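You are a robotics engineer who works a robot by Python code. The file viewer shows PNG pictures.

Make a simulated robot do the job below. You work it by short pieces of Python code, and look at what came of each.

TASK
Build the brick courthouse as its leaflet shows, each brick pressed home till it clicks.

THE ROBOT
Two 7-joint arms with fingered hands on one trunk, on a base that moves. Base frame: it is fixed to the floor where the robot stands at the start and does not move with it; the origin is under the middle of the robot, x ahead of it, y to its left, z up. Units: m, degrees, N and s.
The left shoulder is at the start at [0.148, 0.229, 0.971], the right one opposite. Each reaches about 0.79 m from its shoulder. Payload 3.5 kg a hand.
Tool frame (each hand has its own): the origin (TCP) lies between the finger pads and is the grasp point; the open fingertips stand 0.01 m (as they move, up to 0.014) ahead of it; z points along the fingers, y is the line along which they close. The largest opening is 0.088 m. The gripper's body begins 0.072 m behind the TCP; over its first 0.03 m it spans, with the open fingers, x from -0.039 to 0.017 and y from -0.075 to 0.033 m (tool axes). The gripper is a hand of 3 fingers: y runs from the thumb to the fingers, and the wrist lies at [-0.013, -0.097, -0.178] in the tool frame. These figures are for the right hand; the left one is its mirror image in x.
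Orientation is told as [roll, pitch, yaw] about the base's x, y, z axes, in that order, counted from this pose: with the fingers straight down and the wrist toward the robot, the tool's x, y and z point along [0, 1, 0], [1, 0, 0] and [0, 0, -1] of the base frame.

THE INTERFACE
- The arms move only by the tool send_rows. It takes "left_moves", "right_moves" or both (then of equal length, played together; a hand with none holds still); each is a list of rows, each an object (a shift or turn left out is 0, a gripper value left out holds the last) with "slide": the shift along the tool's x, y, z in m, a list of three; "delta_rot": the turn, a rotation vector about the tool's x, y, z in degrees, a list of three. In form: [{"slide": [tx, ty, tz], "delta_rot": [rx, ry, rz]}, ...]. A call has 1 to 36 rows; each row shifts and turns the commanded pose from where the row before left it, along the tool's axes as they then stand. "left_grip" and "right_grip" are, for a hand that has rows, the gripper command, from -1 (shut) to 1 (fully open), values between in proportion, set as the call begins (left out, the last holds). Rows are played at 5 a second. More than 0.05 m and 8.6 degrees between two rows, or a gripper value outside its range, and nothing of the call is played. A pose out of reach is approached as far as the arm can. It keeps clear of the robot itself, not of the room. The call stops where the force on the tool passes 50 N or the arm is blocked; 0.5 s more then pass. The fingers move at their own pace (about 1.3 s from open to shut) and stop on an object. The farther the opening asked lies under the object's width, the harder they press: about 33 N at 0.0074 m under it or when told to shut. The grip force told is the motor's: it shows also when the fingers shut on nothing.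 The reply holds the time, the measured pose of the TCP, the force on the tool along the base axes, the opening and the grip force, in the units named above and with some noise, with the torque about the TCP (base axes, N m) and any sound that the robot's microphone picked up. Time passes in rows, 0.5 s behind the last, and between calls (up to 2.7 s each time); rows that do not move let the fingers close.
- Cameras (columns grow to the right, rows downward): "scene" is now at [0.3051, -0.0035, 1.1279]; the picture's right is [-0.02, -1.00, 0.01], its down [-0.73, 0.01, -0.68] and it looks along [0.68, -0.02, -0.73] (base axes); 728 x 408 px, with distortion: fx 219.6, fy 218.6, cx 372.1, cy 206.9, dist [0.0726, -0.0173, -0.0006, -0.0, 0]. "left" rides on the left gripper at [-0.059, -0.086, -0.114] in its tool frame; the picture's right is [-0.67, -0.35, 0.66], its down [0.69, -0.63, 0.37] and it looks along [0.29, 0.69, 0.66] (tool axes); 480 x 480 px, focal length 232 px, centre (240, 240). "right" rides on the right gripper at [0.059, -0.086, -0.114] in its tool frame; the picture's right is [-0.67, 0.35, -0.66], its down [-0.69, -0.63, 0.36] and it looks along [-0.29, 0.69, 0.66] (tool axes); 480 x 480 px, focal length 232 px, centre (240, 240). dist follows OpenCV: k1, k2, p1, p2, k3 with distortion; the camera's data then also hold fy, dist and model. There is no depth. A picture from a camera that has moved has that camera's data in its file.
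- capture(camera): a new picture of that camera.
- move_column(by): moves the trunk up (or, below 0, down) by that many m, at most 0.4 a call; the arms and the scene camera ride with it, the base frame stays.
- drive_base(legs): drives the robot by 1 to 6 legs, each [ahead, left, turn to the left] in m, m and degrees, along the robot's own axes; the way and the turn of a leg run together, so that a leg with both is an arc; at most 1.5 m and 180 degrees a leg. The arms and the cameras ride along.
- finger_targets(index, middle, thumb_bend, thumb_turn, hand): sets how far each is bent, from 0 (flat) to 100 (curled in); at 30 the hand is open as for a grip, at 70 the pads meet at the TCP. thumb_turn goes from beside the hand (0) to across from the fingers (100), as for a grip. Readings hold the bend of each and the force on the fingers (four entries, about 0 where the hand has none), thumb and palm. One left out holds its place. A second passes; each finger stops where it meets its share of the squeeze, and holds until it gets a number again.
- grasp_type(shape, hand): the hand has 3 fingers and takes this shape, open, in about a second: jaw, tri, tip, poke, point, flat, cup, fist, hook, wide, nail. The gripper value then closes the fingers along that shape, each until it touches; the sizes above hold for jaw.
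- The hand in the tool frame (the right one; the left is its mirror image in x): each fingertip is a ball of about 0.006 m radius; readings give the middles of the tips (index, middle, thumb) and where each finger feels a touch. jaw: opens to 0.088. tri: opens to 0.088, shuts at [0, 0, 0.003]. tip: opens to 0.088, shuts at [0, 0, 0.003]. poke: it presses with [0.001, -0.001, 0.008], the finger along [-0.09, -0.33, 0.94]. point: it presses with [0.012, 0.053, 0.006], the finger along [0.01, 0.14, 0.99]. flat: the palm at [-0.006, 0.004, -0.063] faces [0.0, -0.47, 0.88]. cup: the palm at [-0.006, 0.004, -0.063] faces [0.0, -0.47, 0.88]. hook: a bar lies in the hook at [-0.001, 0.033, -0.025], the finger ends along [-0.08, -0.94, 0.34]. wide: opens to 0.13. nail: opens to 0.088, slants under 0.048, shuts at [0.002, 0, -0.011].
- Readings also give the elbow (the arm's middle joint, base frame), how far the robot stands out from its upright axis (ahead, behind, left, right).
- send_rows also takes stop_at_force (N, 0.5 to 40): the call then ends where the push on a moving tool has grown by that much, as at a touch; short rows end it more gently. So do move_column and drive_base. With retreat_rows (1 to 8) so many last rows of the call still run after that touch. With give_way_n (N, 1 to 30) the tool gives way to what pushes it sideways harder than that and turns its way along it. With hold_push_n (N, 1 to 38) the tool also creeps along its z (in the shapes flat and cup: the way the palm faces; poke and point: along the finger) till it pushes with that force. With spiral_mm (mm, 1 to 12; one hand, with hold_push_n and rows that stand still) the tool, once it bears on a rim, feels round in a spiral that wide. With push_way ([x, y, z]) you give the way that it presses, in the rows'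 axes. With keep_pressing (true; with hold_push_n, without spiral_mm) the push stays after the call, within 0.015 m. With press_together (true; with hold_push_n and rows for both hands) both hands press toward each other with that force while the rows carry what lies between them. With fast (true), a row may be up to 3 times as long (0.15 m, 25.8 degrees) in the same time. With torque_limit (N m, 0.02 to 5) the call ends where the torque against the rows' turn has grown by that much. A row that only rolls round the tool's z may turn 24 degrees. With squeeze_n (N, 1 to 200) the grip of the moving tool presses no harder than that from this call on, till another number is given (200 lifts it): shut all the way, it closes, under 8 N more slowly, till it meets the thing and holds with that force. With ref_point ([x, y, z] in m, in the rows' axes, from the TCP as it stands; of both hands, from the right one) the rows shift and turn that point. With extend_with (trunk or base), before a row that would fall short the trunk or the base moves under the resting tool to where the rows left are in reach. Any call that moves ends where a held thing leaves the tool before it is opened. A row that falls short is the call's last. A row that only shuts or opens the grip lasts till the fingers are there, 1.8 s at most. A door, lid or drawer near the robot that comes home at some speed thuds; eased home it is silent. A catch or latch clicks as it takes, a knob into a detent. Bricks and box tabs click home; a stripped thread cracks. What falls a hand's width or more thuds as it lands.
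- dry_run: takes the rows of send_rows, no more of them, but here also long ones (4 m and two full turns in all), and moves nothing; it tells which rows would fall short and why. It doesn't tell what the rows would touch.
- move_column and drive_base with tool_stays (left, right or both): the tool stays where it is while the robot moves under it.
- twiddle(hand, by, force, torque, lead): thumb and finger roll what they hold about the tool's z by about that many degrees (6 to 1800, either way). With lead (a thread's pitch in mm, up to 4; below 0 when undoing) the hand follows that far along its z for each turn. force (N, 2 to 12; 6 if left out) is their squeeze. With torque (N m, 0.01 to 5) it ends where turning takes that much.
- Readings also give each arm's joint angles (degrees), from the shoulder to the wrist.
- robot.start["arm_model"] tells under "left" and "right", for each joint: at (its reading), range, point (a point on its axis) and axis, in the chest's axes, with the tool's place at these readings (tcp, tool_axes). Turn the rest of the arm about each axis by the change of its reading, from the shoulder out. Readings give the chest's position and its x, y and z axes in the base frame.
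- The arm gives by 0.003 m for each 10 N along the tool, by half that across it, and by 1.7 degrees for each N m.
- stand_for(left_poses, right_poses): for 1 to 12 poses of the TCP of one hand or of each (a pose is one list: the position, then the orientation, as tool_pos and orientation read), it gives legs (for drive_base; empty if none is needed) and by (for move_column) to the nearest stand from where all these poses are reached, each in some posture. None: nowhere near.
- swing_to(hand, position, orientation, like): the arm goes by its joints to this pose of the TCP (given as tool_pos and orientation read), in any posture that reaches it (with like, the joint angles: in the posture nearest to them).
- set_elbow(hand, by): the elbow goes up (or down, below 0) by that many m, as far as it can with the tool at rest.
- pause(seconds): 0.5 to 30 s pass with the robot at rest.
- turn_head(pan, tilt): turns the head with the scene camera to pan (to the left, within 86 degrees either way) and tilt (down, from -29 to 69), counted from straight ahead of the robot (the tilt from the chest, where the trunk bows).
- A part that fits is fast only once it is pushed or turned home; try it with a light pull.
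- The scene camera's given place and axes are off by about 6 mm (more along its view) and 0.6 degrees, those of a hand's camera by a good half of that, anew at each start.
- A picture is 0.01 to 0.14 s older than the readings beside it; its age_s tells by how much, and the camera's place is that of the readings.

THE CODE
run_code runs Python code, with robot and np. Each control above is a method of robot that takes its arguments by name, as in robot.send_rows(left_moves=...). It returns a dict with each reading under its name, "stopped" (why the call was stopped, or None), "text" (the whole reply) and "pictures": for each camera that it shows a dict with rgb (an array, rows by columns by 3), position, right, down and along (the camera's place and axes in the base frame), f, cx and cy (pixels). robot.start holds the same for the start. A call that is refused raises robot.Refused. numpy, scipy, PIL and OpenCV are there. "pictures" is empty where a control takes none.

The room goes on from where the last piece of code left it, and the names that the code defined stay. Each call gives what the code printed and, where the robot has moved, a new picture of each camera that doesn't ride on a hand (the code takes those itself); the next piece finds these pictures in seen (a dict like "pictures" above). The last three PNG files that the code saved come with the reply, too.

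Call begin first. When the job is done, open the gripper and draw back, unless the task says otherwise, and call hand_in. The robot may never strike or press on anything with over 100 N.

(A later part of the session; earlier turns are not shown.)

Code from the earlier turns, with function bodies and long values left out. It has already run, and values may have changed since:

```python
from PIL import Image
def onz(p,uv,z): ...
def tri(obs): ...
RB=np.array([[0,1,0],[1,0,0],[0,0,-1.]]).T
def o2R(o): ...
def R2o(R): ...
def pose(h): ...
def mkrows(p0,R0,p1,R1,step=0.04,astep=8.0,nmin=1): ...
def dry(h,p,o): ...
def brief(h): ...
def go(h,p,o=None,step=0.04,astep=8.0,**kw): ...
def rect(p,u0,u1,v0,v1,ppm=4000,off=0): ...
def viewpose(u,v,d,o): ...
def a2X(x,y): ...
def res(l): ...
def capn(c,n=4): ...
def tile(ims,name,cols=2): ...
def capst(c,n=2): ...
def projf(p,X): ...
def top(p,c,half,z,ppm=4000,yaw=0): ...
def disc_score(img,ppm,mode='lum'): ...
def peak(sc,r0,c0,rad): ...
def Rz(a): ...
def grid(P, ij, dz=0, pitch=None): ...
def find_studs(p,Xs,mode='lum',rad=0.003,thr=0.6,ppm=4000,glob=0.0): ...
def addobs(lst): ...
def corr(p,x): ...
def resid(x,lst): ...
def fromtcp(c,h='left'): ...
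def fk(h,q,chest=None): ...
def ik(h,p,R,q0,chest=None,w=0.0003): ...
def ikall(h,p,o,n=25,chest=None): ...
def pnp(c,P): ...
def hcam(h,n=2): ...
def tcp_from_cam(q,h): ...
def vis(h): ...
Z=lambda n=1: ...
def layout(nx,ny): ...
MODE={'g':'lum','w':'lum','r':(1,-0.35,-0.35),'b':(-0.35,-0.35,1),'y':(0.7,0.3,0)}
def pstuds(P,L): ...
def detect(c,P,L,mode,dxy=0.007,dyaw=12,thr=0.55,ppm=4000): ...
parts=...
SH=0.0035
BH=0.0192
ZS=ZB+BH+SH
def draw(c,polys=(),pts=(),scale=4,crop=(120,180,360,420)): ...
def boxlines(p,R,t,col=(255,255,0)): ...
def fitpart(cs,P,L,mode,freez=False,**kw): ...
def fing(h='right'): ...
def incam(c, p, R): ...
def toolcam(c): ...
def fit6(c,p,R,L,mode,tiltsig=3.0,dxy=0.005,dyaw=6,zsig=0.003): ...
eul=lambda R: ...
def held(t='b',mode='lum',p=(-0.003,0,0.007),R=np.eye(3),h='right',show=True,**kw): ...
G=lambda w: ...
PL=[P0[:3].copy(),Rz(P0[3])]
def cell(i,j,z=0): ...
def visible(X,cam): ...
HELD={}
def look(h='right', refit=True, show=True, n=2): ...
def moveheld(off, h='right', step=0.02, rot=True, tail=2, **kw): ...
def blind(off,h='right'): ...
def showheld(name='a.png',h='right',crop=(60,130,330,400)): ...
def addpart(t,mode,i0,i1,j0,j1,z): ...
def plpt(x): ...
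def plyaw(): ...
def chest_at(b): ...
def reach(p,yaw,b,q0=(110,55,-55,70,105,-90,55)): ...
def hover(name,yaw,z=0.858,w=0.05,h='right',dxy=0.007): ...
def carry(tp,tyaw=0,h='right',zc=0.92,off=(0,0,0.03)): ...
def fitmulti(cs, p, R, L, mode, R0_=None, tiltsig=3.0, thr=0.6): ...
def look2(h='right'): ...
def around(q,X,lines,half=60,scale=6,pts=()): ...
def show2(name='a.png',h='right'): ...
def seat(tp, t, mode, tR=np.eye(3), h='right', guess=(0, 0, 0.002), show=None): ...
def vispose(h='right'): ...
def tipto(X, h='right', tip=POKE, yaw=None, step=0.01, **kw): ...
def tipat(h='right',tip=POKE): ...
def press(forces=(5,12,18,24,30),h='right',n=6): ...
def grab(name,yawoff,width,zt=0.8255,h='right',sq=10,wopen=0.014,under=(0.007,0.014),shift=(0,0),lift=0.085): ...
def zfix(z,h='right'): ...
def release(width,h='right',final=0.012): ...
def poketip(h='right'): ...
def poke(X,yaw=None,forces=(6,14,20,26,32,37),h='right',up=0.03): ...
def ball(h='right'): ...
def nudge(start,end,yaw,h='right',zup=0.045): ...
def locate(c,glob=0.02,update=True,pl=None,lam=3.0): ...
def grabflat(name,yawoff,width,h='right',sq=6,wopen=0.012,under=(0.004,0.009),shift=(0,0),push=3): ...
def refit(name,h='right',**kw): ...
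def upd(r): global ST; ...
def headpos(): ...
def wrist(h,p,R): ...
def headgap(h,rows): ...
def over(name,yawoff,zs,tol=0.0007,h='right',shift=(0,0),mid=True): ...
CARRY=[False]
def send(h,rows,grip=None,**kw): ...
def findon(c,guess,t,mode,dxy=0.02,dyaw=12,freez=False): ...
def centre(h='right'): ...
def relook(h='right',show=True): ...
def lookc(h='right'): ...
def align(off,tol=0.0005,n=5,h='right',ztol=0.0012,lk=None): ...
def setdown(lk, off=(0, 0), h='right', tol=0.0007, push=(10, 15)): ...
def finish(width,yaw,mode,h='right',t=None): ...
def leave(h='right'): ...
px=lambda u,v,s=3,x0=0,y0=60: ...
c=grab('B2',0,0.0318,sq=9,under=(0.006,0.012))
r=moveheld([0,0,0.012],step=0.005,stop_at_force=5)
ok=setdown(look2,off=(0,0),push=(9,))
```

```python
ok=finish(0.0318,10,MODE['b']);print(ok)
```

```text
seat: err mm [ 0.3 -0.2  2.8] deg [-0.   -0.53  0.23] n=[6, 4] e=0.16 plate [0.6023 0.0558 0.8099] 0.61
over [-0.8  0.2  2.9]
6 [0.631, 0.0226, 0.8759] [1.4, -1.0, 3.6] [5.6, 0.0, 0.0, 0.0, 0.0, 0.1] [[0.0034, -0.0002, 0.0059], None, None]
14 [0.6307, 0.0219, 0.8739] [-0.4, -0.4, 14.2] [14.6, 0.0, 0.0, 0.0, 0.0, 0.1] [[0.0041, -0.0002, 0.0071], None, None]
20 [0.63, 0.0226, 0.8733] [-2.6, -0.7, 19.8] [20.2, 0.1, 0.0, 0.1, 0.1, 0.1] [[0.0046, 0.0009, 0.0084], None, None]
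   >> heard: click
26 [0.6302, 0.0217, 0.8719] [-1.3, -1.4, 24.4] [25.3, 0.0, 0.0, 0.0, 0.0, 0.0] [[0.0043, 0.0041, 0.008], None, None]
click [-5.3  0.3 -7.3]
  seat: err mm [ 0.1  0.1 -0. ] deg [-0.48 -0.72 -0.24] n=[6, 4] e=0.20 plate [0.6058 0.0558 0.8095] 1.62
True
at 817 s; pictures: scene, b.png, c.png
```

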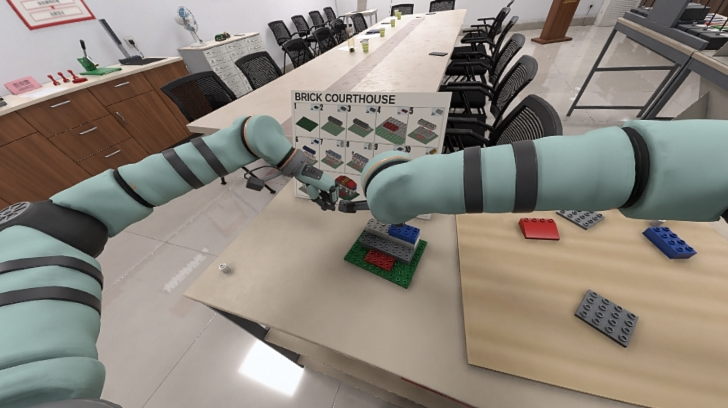

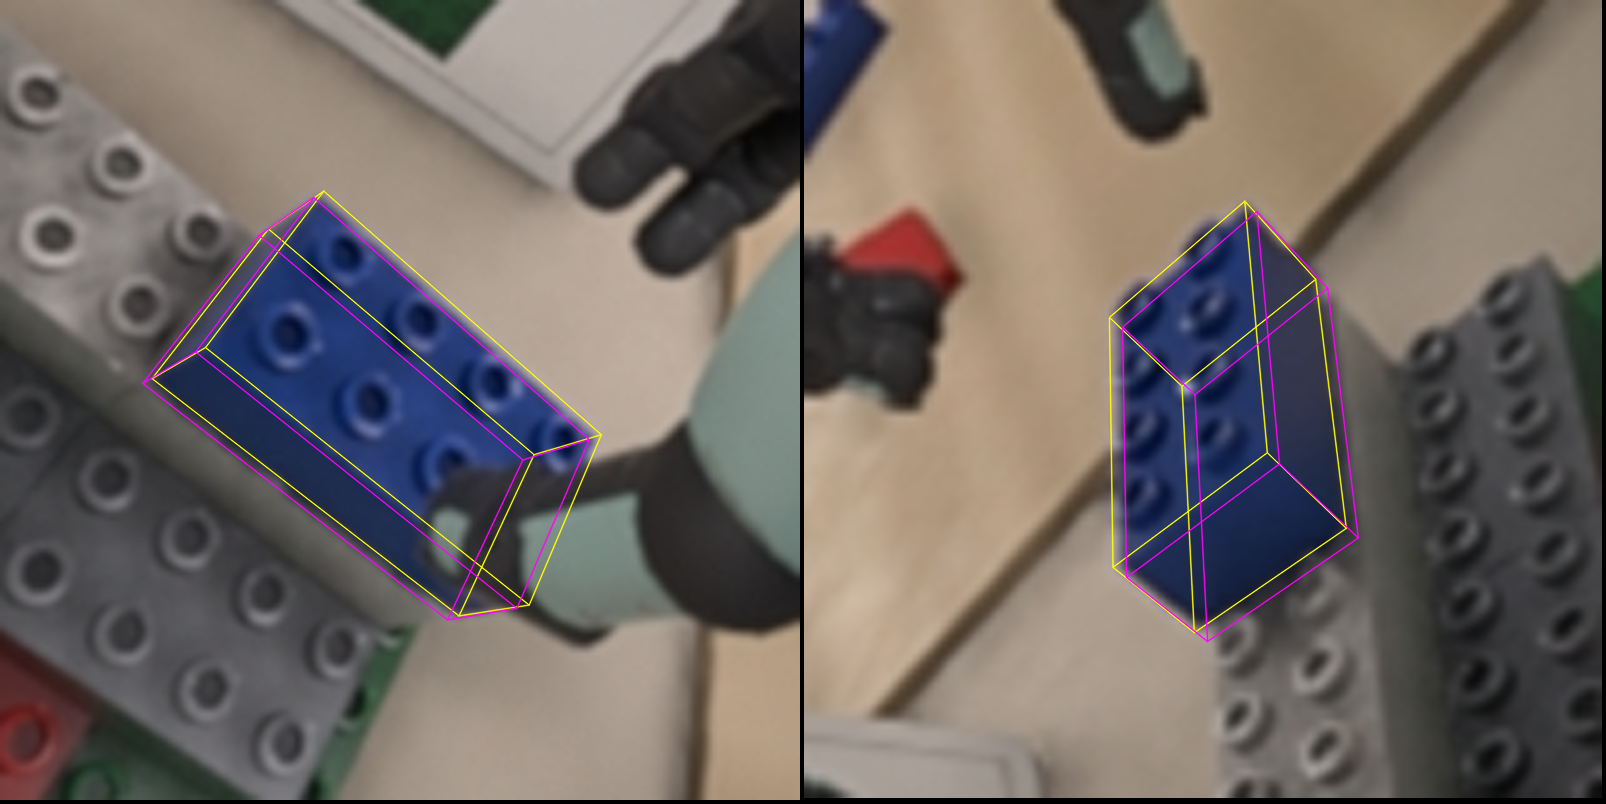

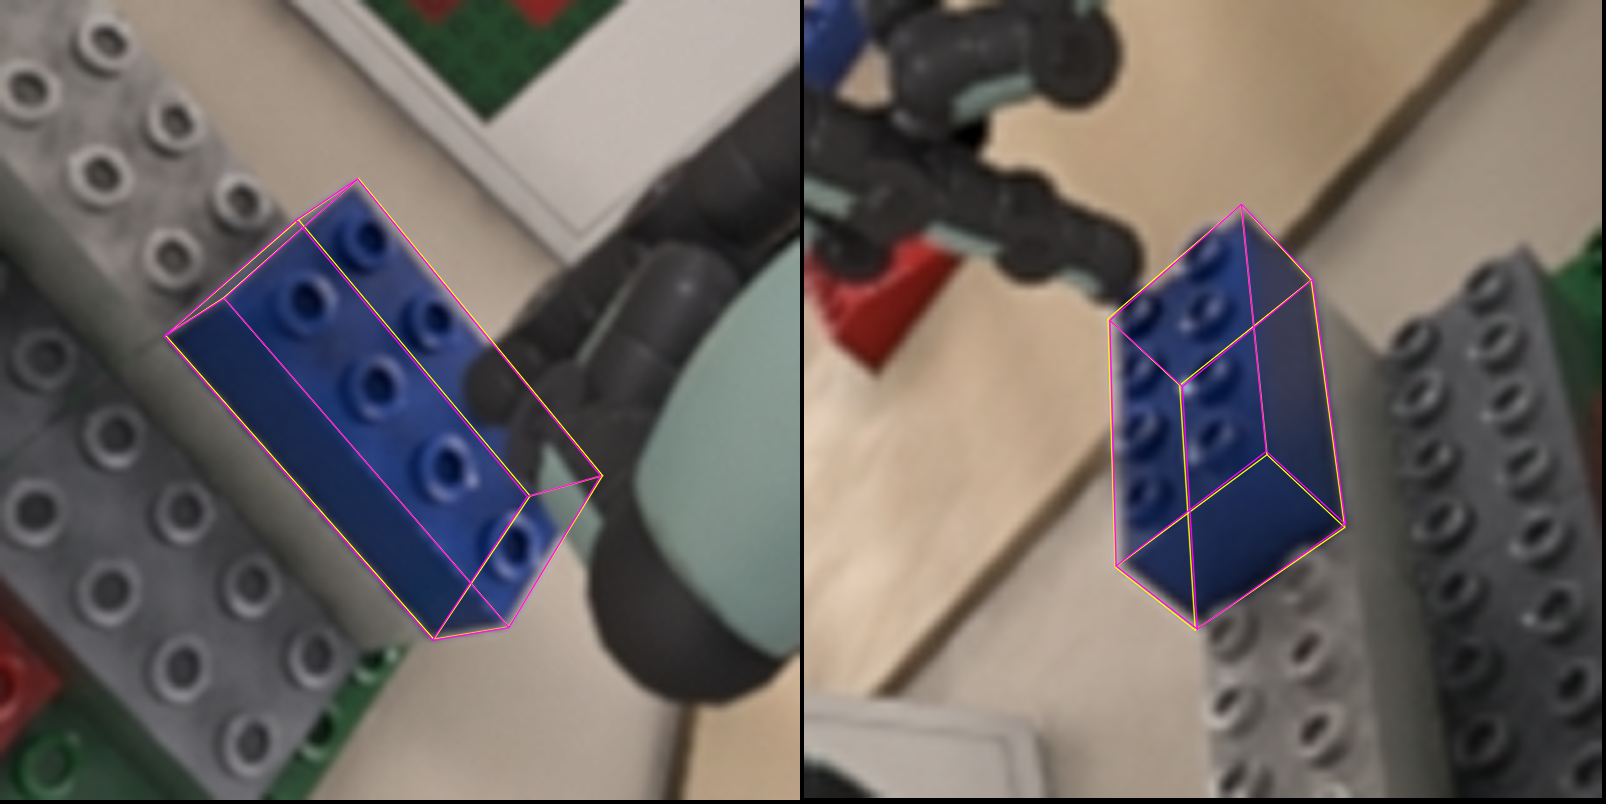

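```python
addpart('b',MODE['b'],5,8,5,6,3*BH);leave()
print(headgap('right',Z(1)))
send('right',Z(1),grip=G(0.048))
X=cell(6.5,5.5,3*BH)
tipto(X+[0,0,0.015],'right',np.zeros(3),yaw=0);r=tipto(X+[0,0,-0.008],'right',np.zeros(3),yaw=0,step=0.005,stop_at_force=4);print(r['stopped'],(tipat('right',np.zeros(3))-X)*1000)
send('right',Z(2),grip=G(0.034),squeeze_n=8);send('right',Z(2),grip=G(0.026),squeeze_n=8);print(brief('right'))
c=hcam('right');locate(c);print(PL[0],plyaw())
D=Rz(6.5-plyaw());p,R=pose('right');p1=np.array([0.582,0.032,PL[0][2]])+D@(p-PL[0])
rows=mkrows(p,R,p1,D@R,0.003,1);print(headgap('right',rows))
r=send('right',rows+Z(2),stop_at_force=6);print(r['stopped'],brief('right'))
PL[0]=np.array([0.582,0.032,PL[0][2]]);PL[1]=Rz(6.5)
release(0.0318);send('right',[{'slide':[0,0,-0.01]}]*4+Z(1));print(locate(hcam('right')),plyaw())
```

```text
(np.float64(0.3504383170153453), np.float64(0.3504383170153453))
None [ 0.2841 -1.8474 -7.0214]
right p=[0.6378 0.0232 0.8606] o=[0.1, 0.0, 1.6] F=[0.9, 0.6, -0.1] M=[0.03, 0.01, 0.01] open=0.0277 gf=7.8 j=[118.9, 18.1, -92.7, 87.7, 97.8, -98.6, 140.6] stop=None
[0.6047 0.0558 0.8103] 2.16
(np.float64(0.39630028044491183), np.float64(0.37413307934865403))
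None right p=[0.6189 0.0027 0.8609] o=[0.0, 0.0, 5.8] F=[0.1, 1.0, 0.7] M=[-0.01, -0.02, -0.01] open=0.0277 gf=7.5 j=[119.1, 22.3, -92.9, 97.5, 95.8, -98.0, 142.2] stop=None
(array([0.5853, 0.0336, 0.8109]), array([[ 0.9961, -0.088 ,  0.0065],
       [ 0.088 ,  0.9961,  0.0031],
       [-0.0067, -0.0025,  1.    ]]), 51, 0.23785033412354695) 5.05
at 832 s; pictures: scene
```

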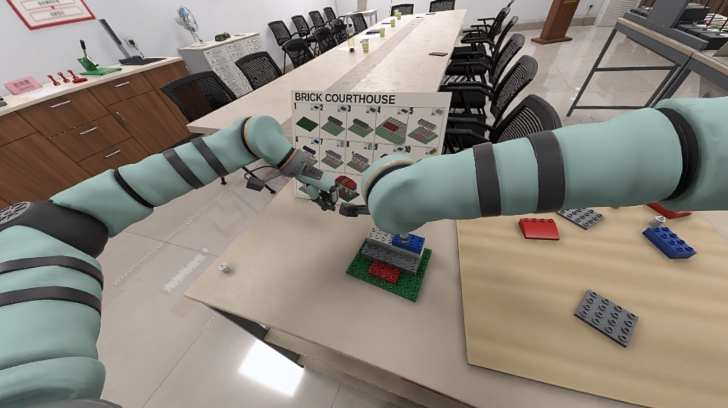

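```python
p,R=pose('right');go('right',[p[0],p[1],0.94]);go('right',[0.75,-0.25,0.94],[0,0,-20])
c=hover('B1',-59.5,z=0.865,w=0.046,dxy=0.006)
P=parts['B1'][2]
Image.fromarray(draw(c,boxlines(np.array(P[:3]),Rz(P[3]),'b'),scale=3,crop=(0,60,420,480))).save('b.png')
```

```text
B1 (array([  0.8754,  -0.4327,   0.8305, -59.6007]), [5], 0.10199318522124314) right p=[ 0.8761 -0.4319  0.8668] o=[0.2, 0.0, -59.4] F=[0.1, -0.7, 0.2] M=[-0.03, 0.02, -0.03] open=0.0453 gf=0.1 j=[106.8, 64.4, -99.8, 73.5, 102.3, -99.4, 137.6] stop=None
at 839 s; pictures: scene, b.png
```

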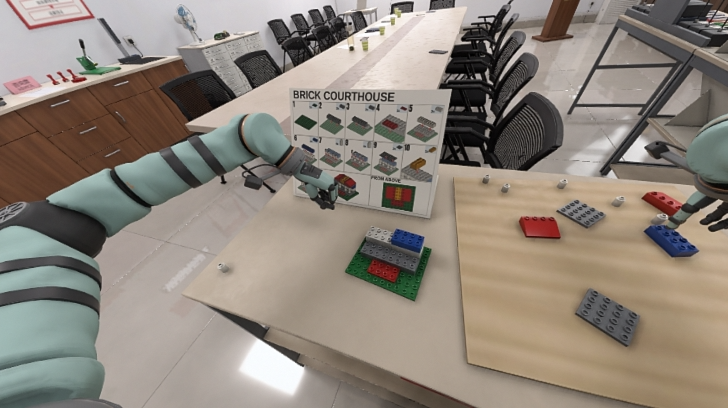

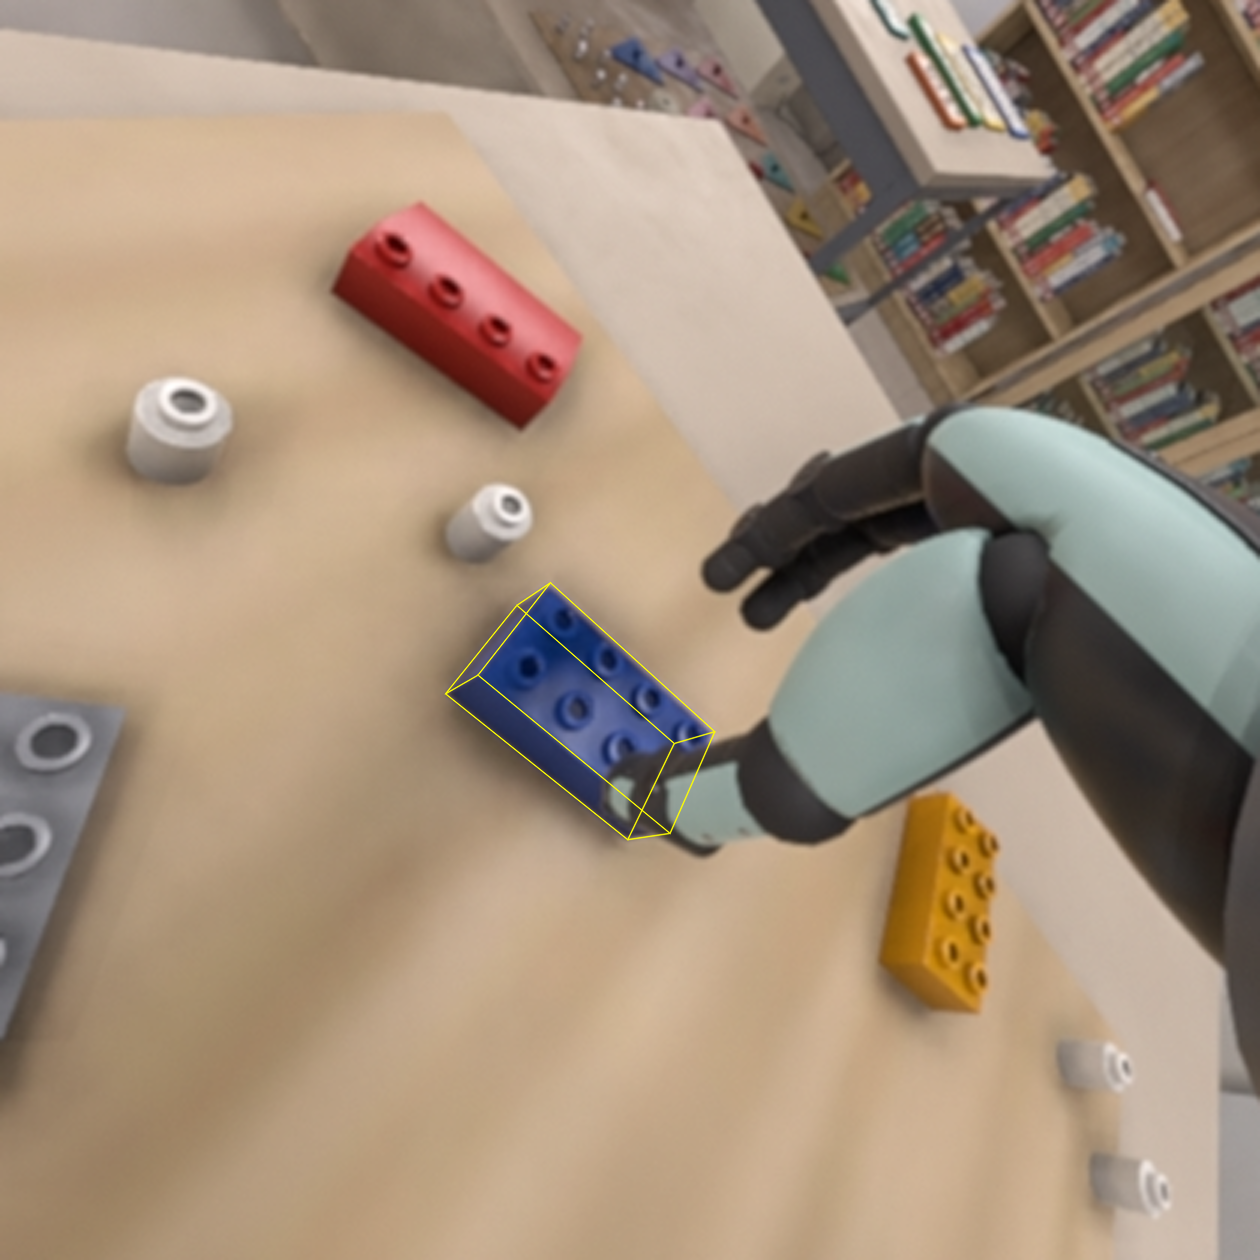

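```python
for uv in ((511,503),(187,401),(1124,1067),(1163,1191)):print(onz(c,px(*uv),ZS))
c=grab('B1',0,0.0318,sq=9,under=(0.006,0.012))
if c is not None:
    CARRY[0]=True
    if carry(cell(2.5,5.5,3*BH),0,zc=0.935,off=(0,0.003,0.032)):
        lookc()
        r=moveheld([0,0.0025,0.012],step=0.005,stop_at_force=5);print(r['stopped'])
        lookc();look2();show2('b.png')
```

```text
[ 0.933  -0.4261  0.8305]
[ 0.9657 -0.3657  0.8305]
[ 0.6674 -0.5842  0.8305]
[ 0.6312 -0.572   0.8305]
fit (array([  0.8736,  -0.433 ,   0.8305, -59.5676]), [5], 0.1470326879860487) [ 0.8742 -0.433   0.8433]
fit (array([  0.8747,  -0.4319,   0.8305, -59.4643]), [6], 0.2835219694860782) [ 0.8739 -0.432   0.8259]
before closing [0.2931 0.7003 4.5998] [-0.1  -0.2   0.34]
right p=[ 0.8739 -0.432   0.8259] o=[0.1, 0.2, -59.8] F=[0.2, -0.2, -0.7] M=[-0.01, 0.01, 0.02] open=0.029 gf=8.9 j=[102.7, 62.5, -100.2, 72.7, 99.0, -95.7, 138.9] stop=None
held (array([ 0.0009, -0.    ,  0.004 ]), array([0.39, 1.01, 0.62]), 5, 0.05) open 0.0287 gf 9.2 ff=[5.1, 2.9, 0.1, 0.0, 8.1, 0.0] tips=[[0.0044, 0.0198, 0.003], [-0.0096, 0.0193, 0.003], [0.0001, -0.0202, 0.0018]] touch=[[0.0047, 0.0162, 0.0032], [-0.0094, 0.0156, 0.0036], [-0.0008, -0.0166, 0.002]]
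right p=[0.6131 0.0727 0.8943] o=[0.0, -1.1, 4.7] F=[0.4, 0.2, 0.5] M=[-0.01, 0.01, 0.01] open=0.0271 gf=8.5 j=[124.3, 11.0, -88.3, 79.8, 102.6, -102.2, 137.3] stop=None
err mm [ 0.4  5.2 30.9] deg [-0.08  0.69  1.14] | hand [0.1 1.1 4.9] [-0.04  2.01  1.42] n=5 e=0.12 | plate [0.5836 0.0339 0.8109] [0.01 0.22 4.98] n=47 e=0.32
  centred: err mm [-0.3  5.6 31.8] [-0.08  0.69  1.14] hand [-0.6  1.5  5.8]
None
err mm [ 0.8  1.2 11.9] deg [ 1.15 -0.28 -0.02] | hand [-0.6  1.2  5.7] [1.1  1.96 1.67] n=5 e=0.20 | plate [0.583  0.033  0.8098] [0.09 0.44 5.  ] n=44 e=0.34
  centred: err mm [ 1.   1.  11.6] [ 1.15 -0.28 -0.02] hand [-0.4  1.1  5.4]
err mm [ 0.8  1.2 11.9] deg [ 1.16 -0.36  0.01] | hand [-0.6  1.2  5.7] [1.11 1.88 1.7 ] n=5 e=0.19 | plate [0.583  0.033  0.8098] [0.09 0.44 4.99] n=44 e=0.33
  two views: err mm [ 2.   0.5 10.6] deg [ 0.36 -1.13 -0.29] n=[5, 6] e=0.25 (left plate n=40 e=0.27)
at 857 s; pictures: scene, b.png
```

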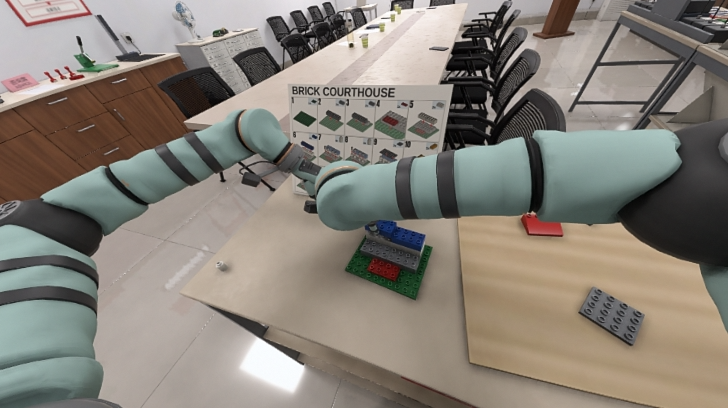

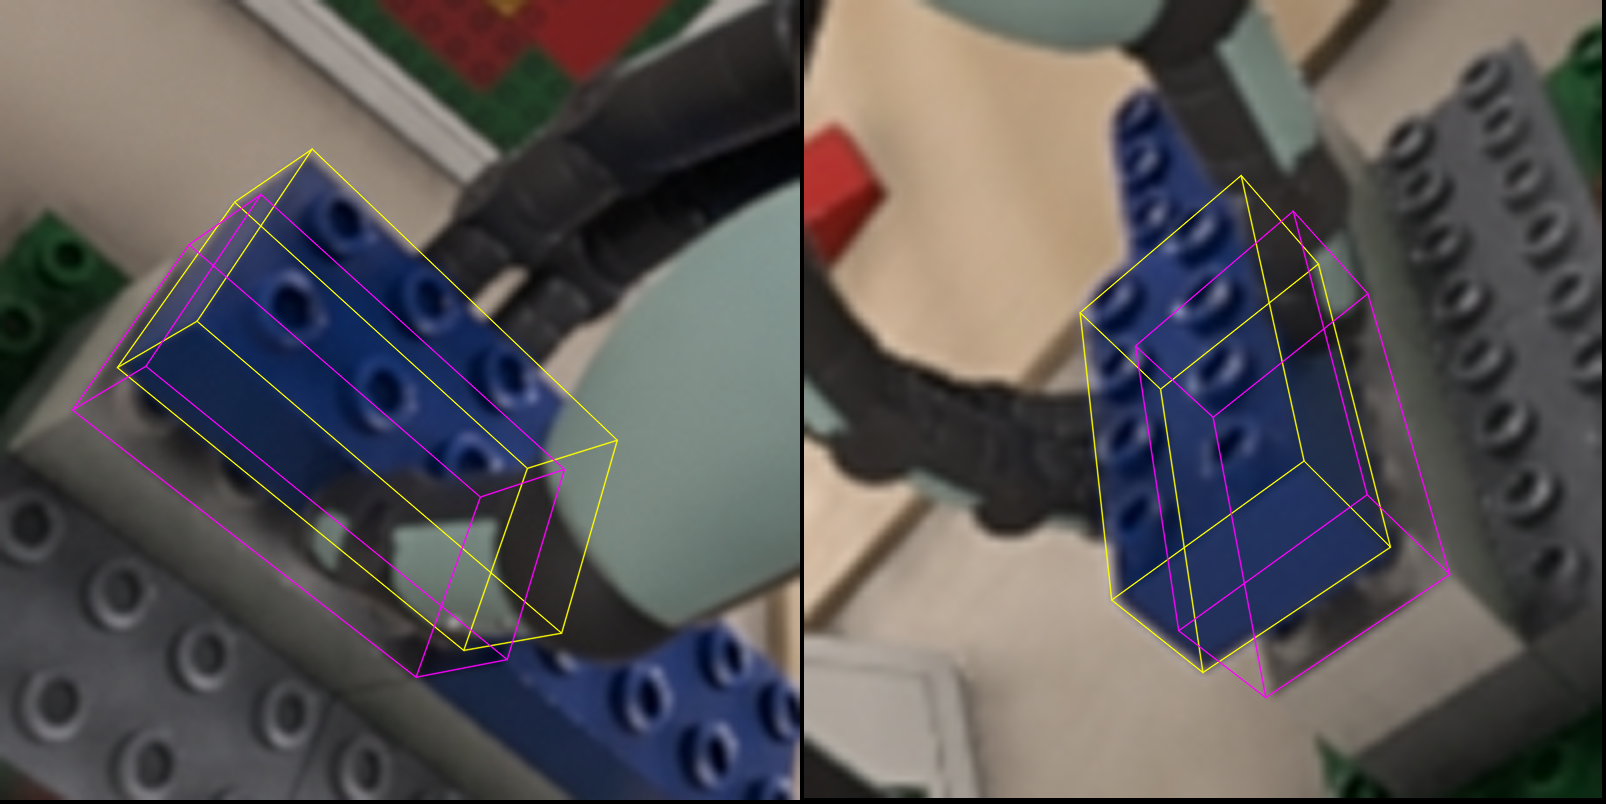

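```python
ok=setdown(look2,off=(0,0.0002),push=(9,));print(ok);show2('d.png')
e=HELD['right']['pp']-HELD['right']['tp']
if ok and np.abs(e[:2]).max()<0.0006: ok=finish(0.0318,10,MODE['b']);print(ok)
```

```text
err mm [ 0.9  1.1 11.7] deg [ 1.13 -0.41 -0.  ] | hand [-0.5  1.2  5.6] [1.08 1.84 1.69] n=5 e=0.19 | plate [0.583  0.033  0.8098] [0.1  0.44 5.  ] n=44 e=0.33
  two views: err mm [ 2.   0.5 10.6] deg [ 0.36 -1.1  -0.28] n=[5, 6] e=0.24 (left plate n=40 e=0.27)
err mm [-0.3  0.9  8.1] deg [0.41 0.48 0.3 ] | hand [-0.6  1.2  5.7] [0.89 1.69 1.46] n=5 e=0.21 | plate [0.5834 0.0338 0.8101] [0.06 0.33 5.05] n=45 e=0.30
  two views: err mm [0.7 0.3 7. ] deg [-0.36  0.02 -0.07] n=[5, 7] e=0.27 (left plate n=41 e=0.30)
err mm [-0.6  0.2  7.4] deg [0.72 0.27 0.33] | hand [-0.5  1.   5.5] [1.16 1.54 1.47] n=5 e=0.12 | plate [0.5824 0.0339 0.811 ] [0.02 0.38 5.03] n=44 e=0.31
  two views: err mm [ 0.3 -0.3  6.3] deg [ 0.34 -0.32  0.15] n=[5, 6] e=0.24 (left plate n=41 e=0.31)
err mm [-1.3  0.5  4.6] deg [0.58 1.08 0.16] | hand [-0.6  1.4  6.5] [0.93 2.33 1.24] n=5 e=0.12 | plate [0.5832 0.033  0.8092] [-0.07  0.26  4.97] n=45 e=0.32
  two views: err mm [-0.3 -0.   3.3] deg [ 0.47 -0.49  0.11] n=[5, 8] e=0.27 (left plate n=41 e=0.31)
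  with known height: err mm [-0.5  0.2  3.6]
[1.2, 1.6, 3.1] 8.9
9 [-0.4, 0.3, 8.9] 8.9
err mm [-1.4  0.7  4.3] deg [ 0.81  0.27 -0.14] | hand [-0.9  1.4  7.4] [1.13 1.58 0.93] n=5 e=0.15 | plate [0.5829 0.0331 0.8103] [0.01 0.31 4.97] n=43 e=0.29
  two views: err mm [-0.1  0.   3. ] deg [ 0.09 -0.1   0.01] n=[5, 6] e=0.25 (left plate n=44 e=0.31)
True
  seat: err mm [-0.2 -0.1  2.9] deg [ 0.2  -0.39 -0.04] n=[7, 7] e=0.18 plate [0.5833 0.0329 0.8123] 5.07
over [0.3 0.3 2.9]
6 [0.6125, 0.0646, 0.8767] [1.2, -1.4, 7.5] [8.0, 0.1, 0.0, 0.1, 0.0, 0.1] [[0.0043, 0.0029, 0.0089], None, None]
14 [0.612, 0.0653, 0.8748] [0.3, -0.4, 12.1] [12.6, 0.0, 0.0, 0.0, 0.0, 0.1] [[0.0044, 0.0022, 0.0078], None, None]
   >> heard: click
20 [0.6124, 0.0661, 0.873] [1.3, -1.0, 18.8] [18.6, 0.0, 0.0, 0.0, 0.0, 0.0] [[0.0041, 0.0027, 0.0086], None, None]
click [-1.4  0.2 -6.5]
  seat: err mm [ 0.1  0.1 -0.2] deg [-0.01  0.04 -0.  ] n=[6, 7] e=0.18 plate [0.5846 0.0341 0.8115] 3.85
True
at 876 s; pictures: scene, d.png, b.png, c.png
```

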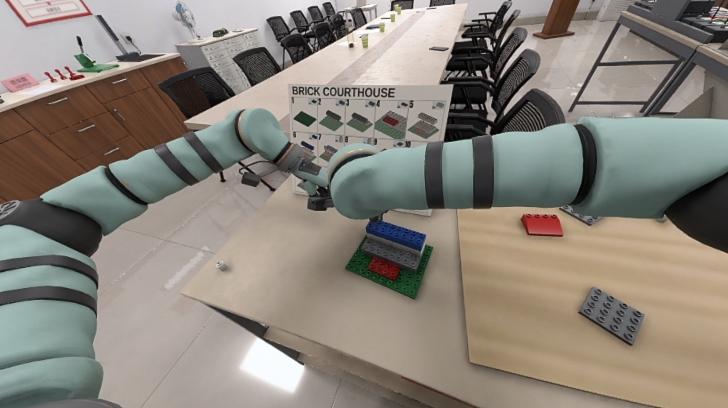

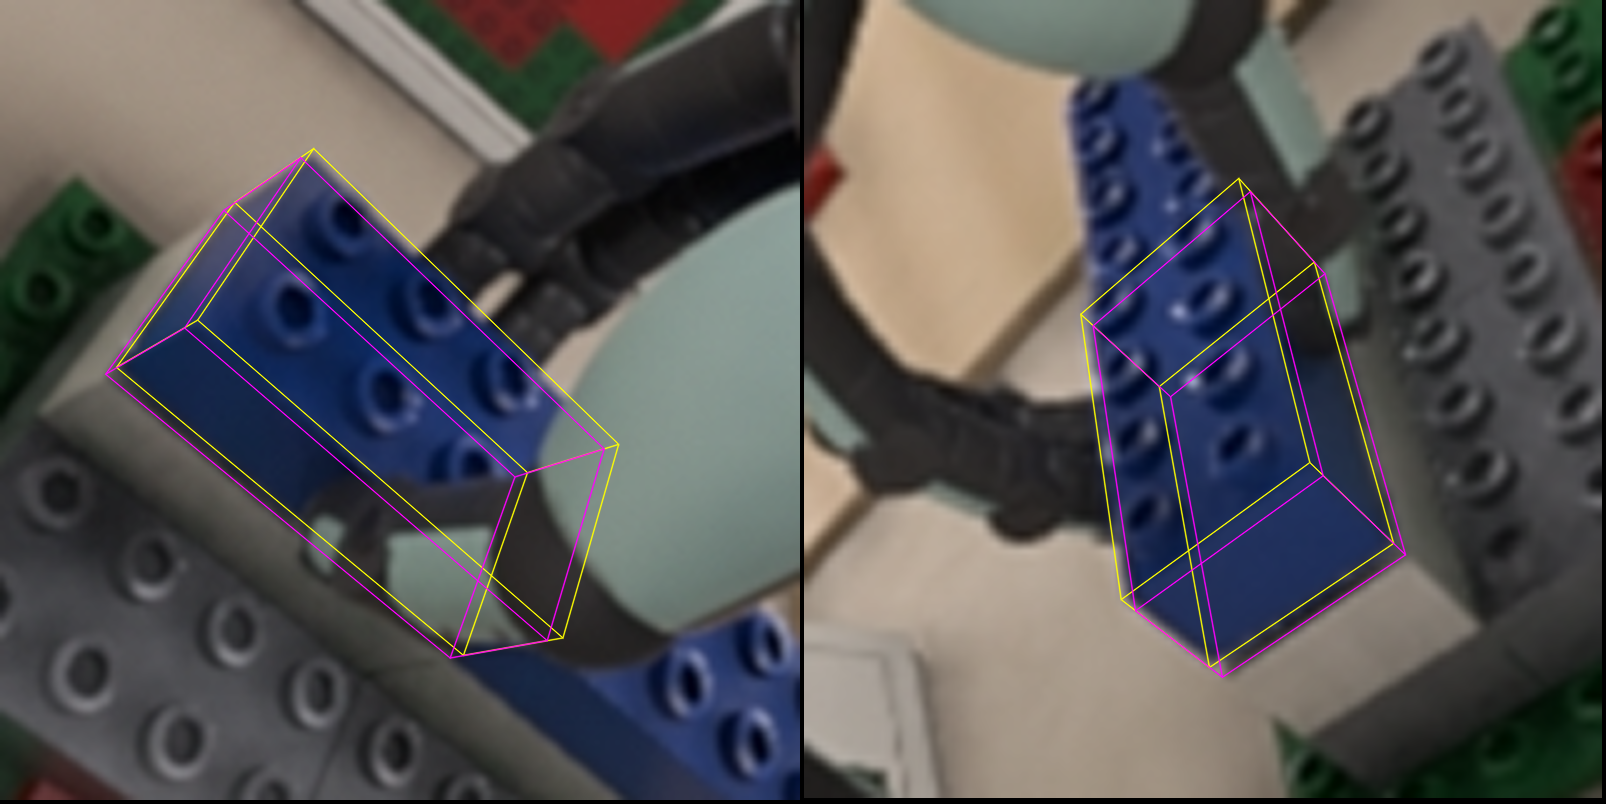

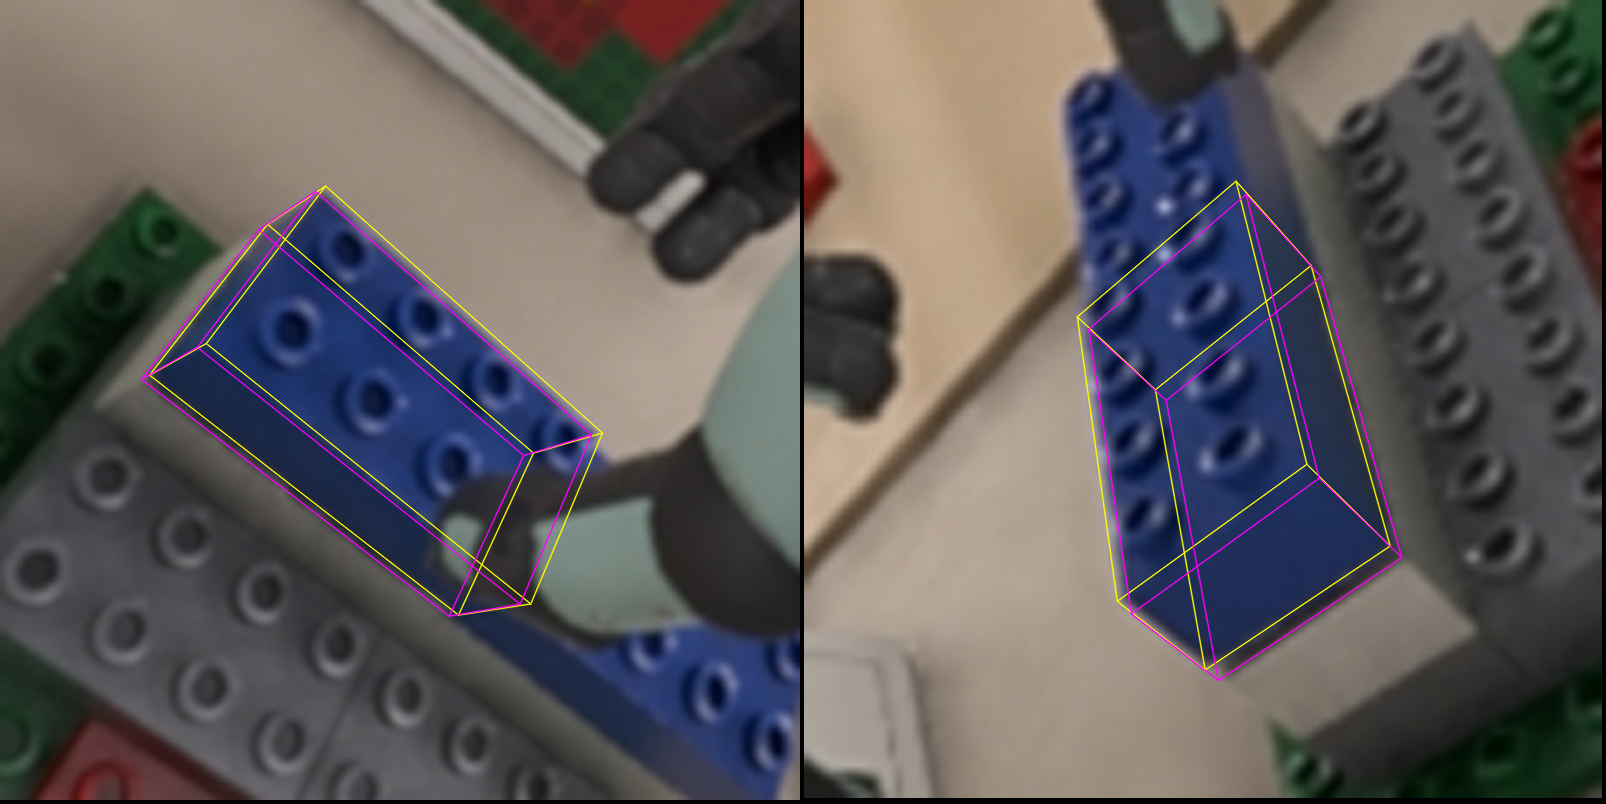

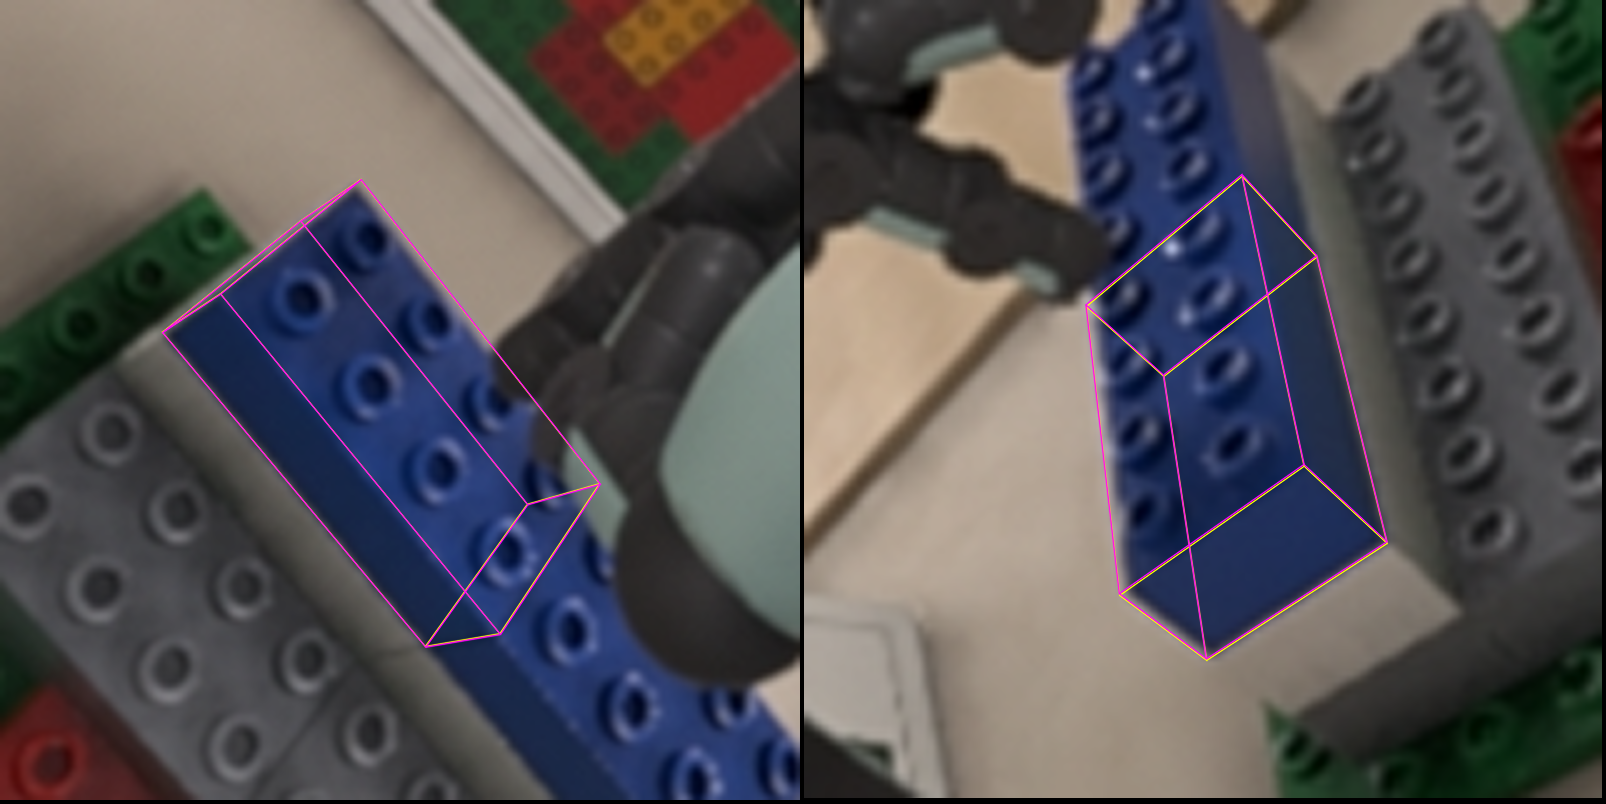

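```python
addpart('b',MODE['b'],1,4,5,6,3*BH);leave()
for k,(x,y) in enumerate([(0.922,-0.146),(0.945,-0.095),(0.933,-0.426),(0.9657,-0.3657),(0.9873,-0.2654),(0.6674,-0.5842),(0.6312,-0.572)]): parts['R%d'%(k+1)]=('r','w',[x,y,ZS,0])
p,R=pose('right');go('right',[p[0],p[1],0.95]);go('right',[0.75,-0.1,0.95],[0,0,20])
print(dry('right',[0.922,-0.146,0.822],[0,0,30]))
go('right',[0.922,-0.146,0.90],[0,0,30],grip=G(0.03));go('right',[0.922,-0.146,0.865],[0,0,30],step=0.02);send('right',Z(2))
c=hcam('right',3);print(brief('right'),fing())
Image.fromarray(draw(c,pts=[([parts['R1'][2][:3],parts['R2'][2][:3]],(255,0,0))],scale=3,crop=(0,60,420,480))).save('b.png')
```

```text
every row is in reach
right fingertips at the last pose, as now bent (base frame): [[0.962, -0.12, 0.822], [0.971, -0.13, 0.821], [0.881, -0.171, 0.824]]
right p=[ 0.9222 -0.1447  0.8662] o=[-0.1, -0.4, 30.0] F=[0.5, -0.5, 0.4] M=[-0.01, 0.0, 0.0] open=0.0311 gf=0.2 j=[97.8, 35.2, -66.1, 45.8, 92.3, -65.1, 33.5] stop=None ff=[0.0, 0.0, 0.0, 0.1, 0.0, 0.1] tips=[[0.0046, 0.0201, 0.0032], [-0.0096, 0.0208, 0.0026], [-0.0004, -0.021, 0.0021]] touch=None
at 884 s; pictures: scene, b.png
```

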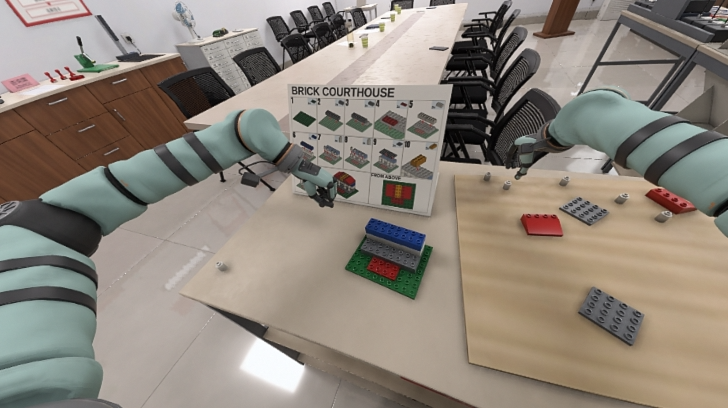

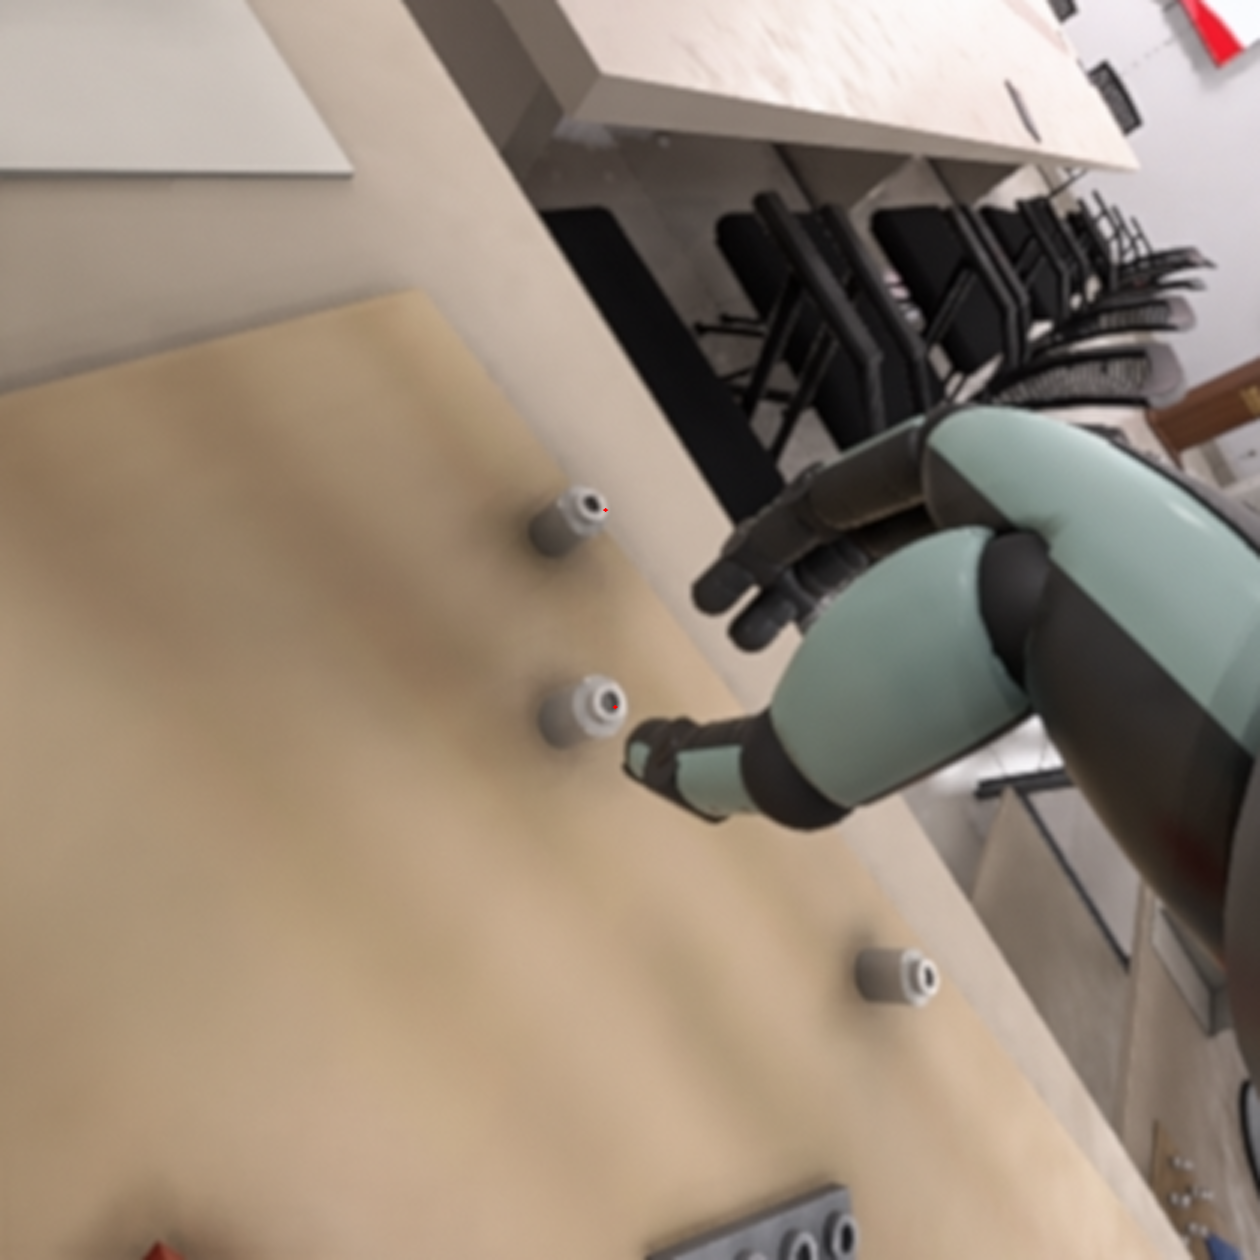

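```python
RR=0.0079
def stud1(c,X,rad=0.005,thr=0.5):
    o=find_studs(c,[np.array(X,float)],'lum',rad,thr)
    return (o[0][3],o[0][1],o[0][2]) if o else None
def rlines(p,R=np.eye(3),col=(255,255,0)):
    a=np.linspace(0,2*np.pi,37);C=lambda r,z:np.c_[r*np.cos(a),r*np.sin(a),np.full(37,z)]@R.T+p
    return [(C(0.0048,0),col),(C(RR,-SH),col),(C(RR,-SH-BH),col)]
print(SH)
def rfind(name,h='right',rad=0.005,z=None):
    c=hcam(h);P=parts[name][2];s=stud1(c,[P[0],P[1],z or P[2]],rad);print(name,s,c['tp'])
    if s: parts[name]=('r','w',[*s[0],0])
    return np.array(parts[name][2][:3]),c
def rover(name,yaw,h='right',zs=(0.845,),dz=-0.006,tol=0.0006):
    sx=1 if h=='right' else -1
    R=o2R([0,0,yaw]);o=R@[-0.0015*sx,0.0003,0];X,c=rfind(name,h)
    for z in zs:
        go(h,[*(X-o)[:2],z],R,step=0.01);send(h,Z(2));X,c=rfind(name,h,0.004)
    r=go(h,[*(X-o)[:2],X[2]+dz],R,step=0.004,stop_at_force=3)
    if r['stopped']: return None
    send(h,Z(2));X,c=rfind(name,h,0.004)
    for k in range(3):
        d=X-o+[0,0,dz]-c['tp']
        if np.linalg.norm(d[:2])<tol and abs(d[2])<0.0008:break
        go(h,c['tp']+0.85*d);send(h,Z(2));X,c=rfind(name,h,0.003)
    U=c['R']@RB.T;p0=U.T@(X-c['tp']);print('round in hand frame',(p0*1000).round(1));return p0,c,X
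p0,c,X=rover('R1',30)
Image.fromarray(around(c,X-[0,0,0.01],rlines(X),45,12)).save('b.png');print(fing())
```

```text
0.0035
R1 (array([ 0.9212, -0.1444,  0.8305]), array([202.9595, 293.5449]), np.float64(0.9705098664901073)) [ 0.9222 -0.1447  0.8662]
R1 (array([ 0.9218, -0.1444,  0.8305]), array([223.0787, 286.9517]), np.float64(0.9587943386447898)) [ 0.9199 -0.1436  0.8453]
R1 (array([ 0.922 , -0.1442,  0.8305]), array([242.8381, 279.9331]), np.float64(0.9656057311554863)) [ 0.9201 -0.1431  0.8243]
R1 (array([ 0.9218, -0.1442,  0.8305]), array([242.7677, 279.9354]), np.float64(0.9528651836830884)) [ 0.9201 -0.1432  0.8242]
R1 (array([ 0.9224, -0.1447,  0.8305]), array([240.5782, 279.9636]), np.float64(0.9437423948504364)) [ 0.9205 -0.1441  0.8263]
R1 (array([ 0.9216, -0.1447,  0.8305]), array([240.7085, 280.1369]), np.float64(0.9561375351046965)) [ 0.9221 -0.1442  0.8237]
round in hand frame [-0.8 -0.2  6.8]
ff=[0.1, 0.1, 0.0, 0.0, 0.1, 0.1] tips=[[0.0046, 0.0201, 0.0032], [-0.0096, 0.0208, 0.0026], [-0.0004, -0.021, 0.0021]] touch=None
at 891 s; pictures: scene, b.png
```

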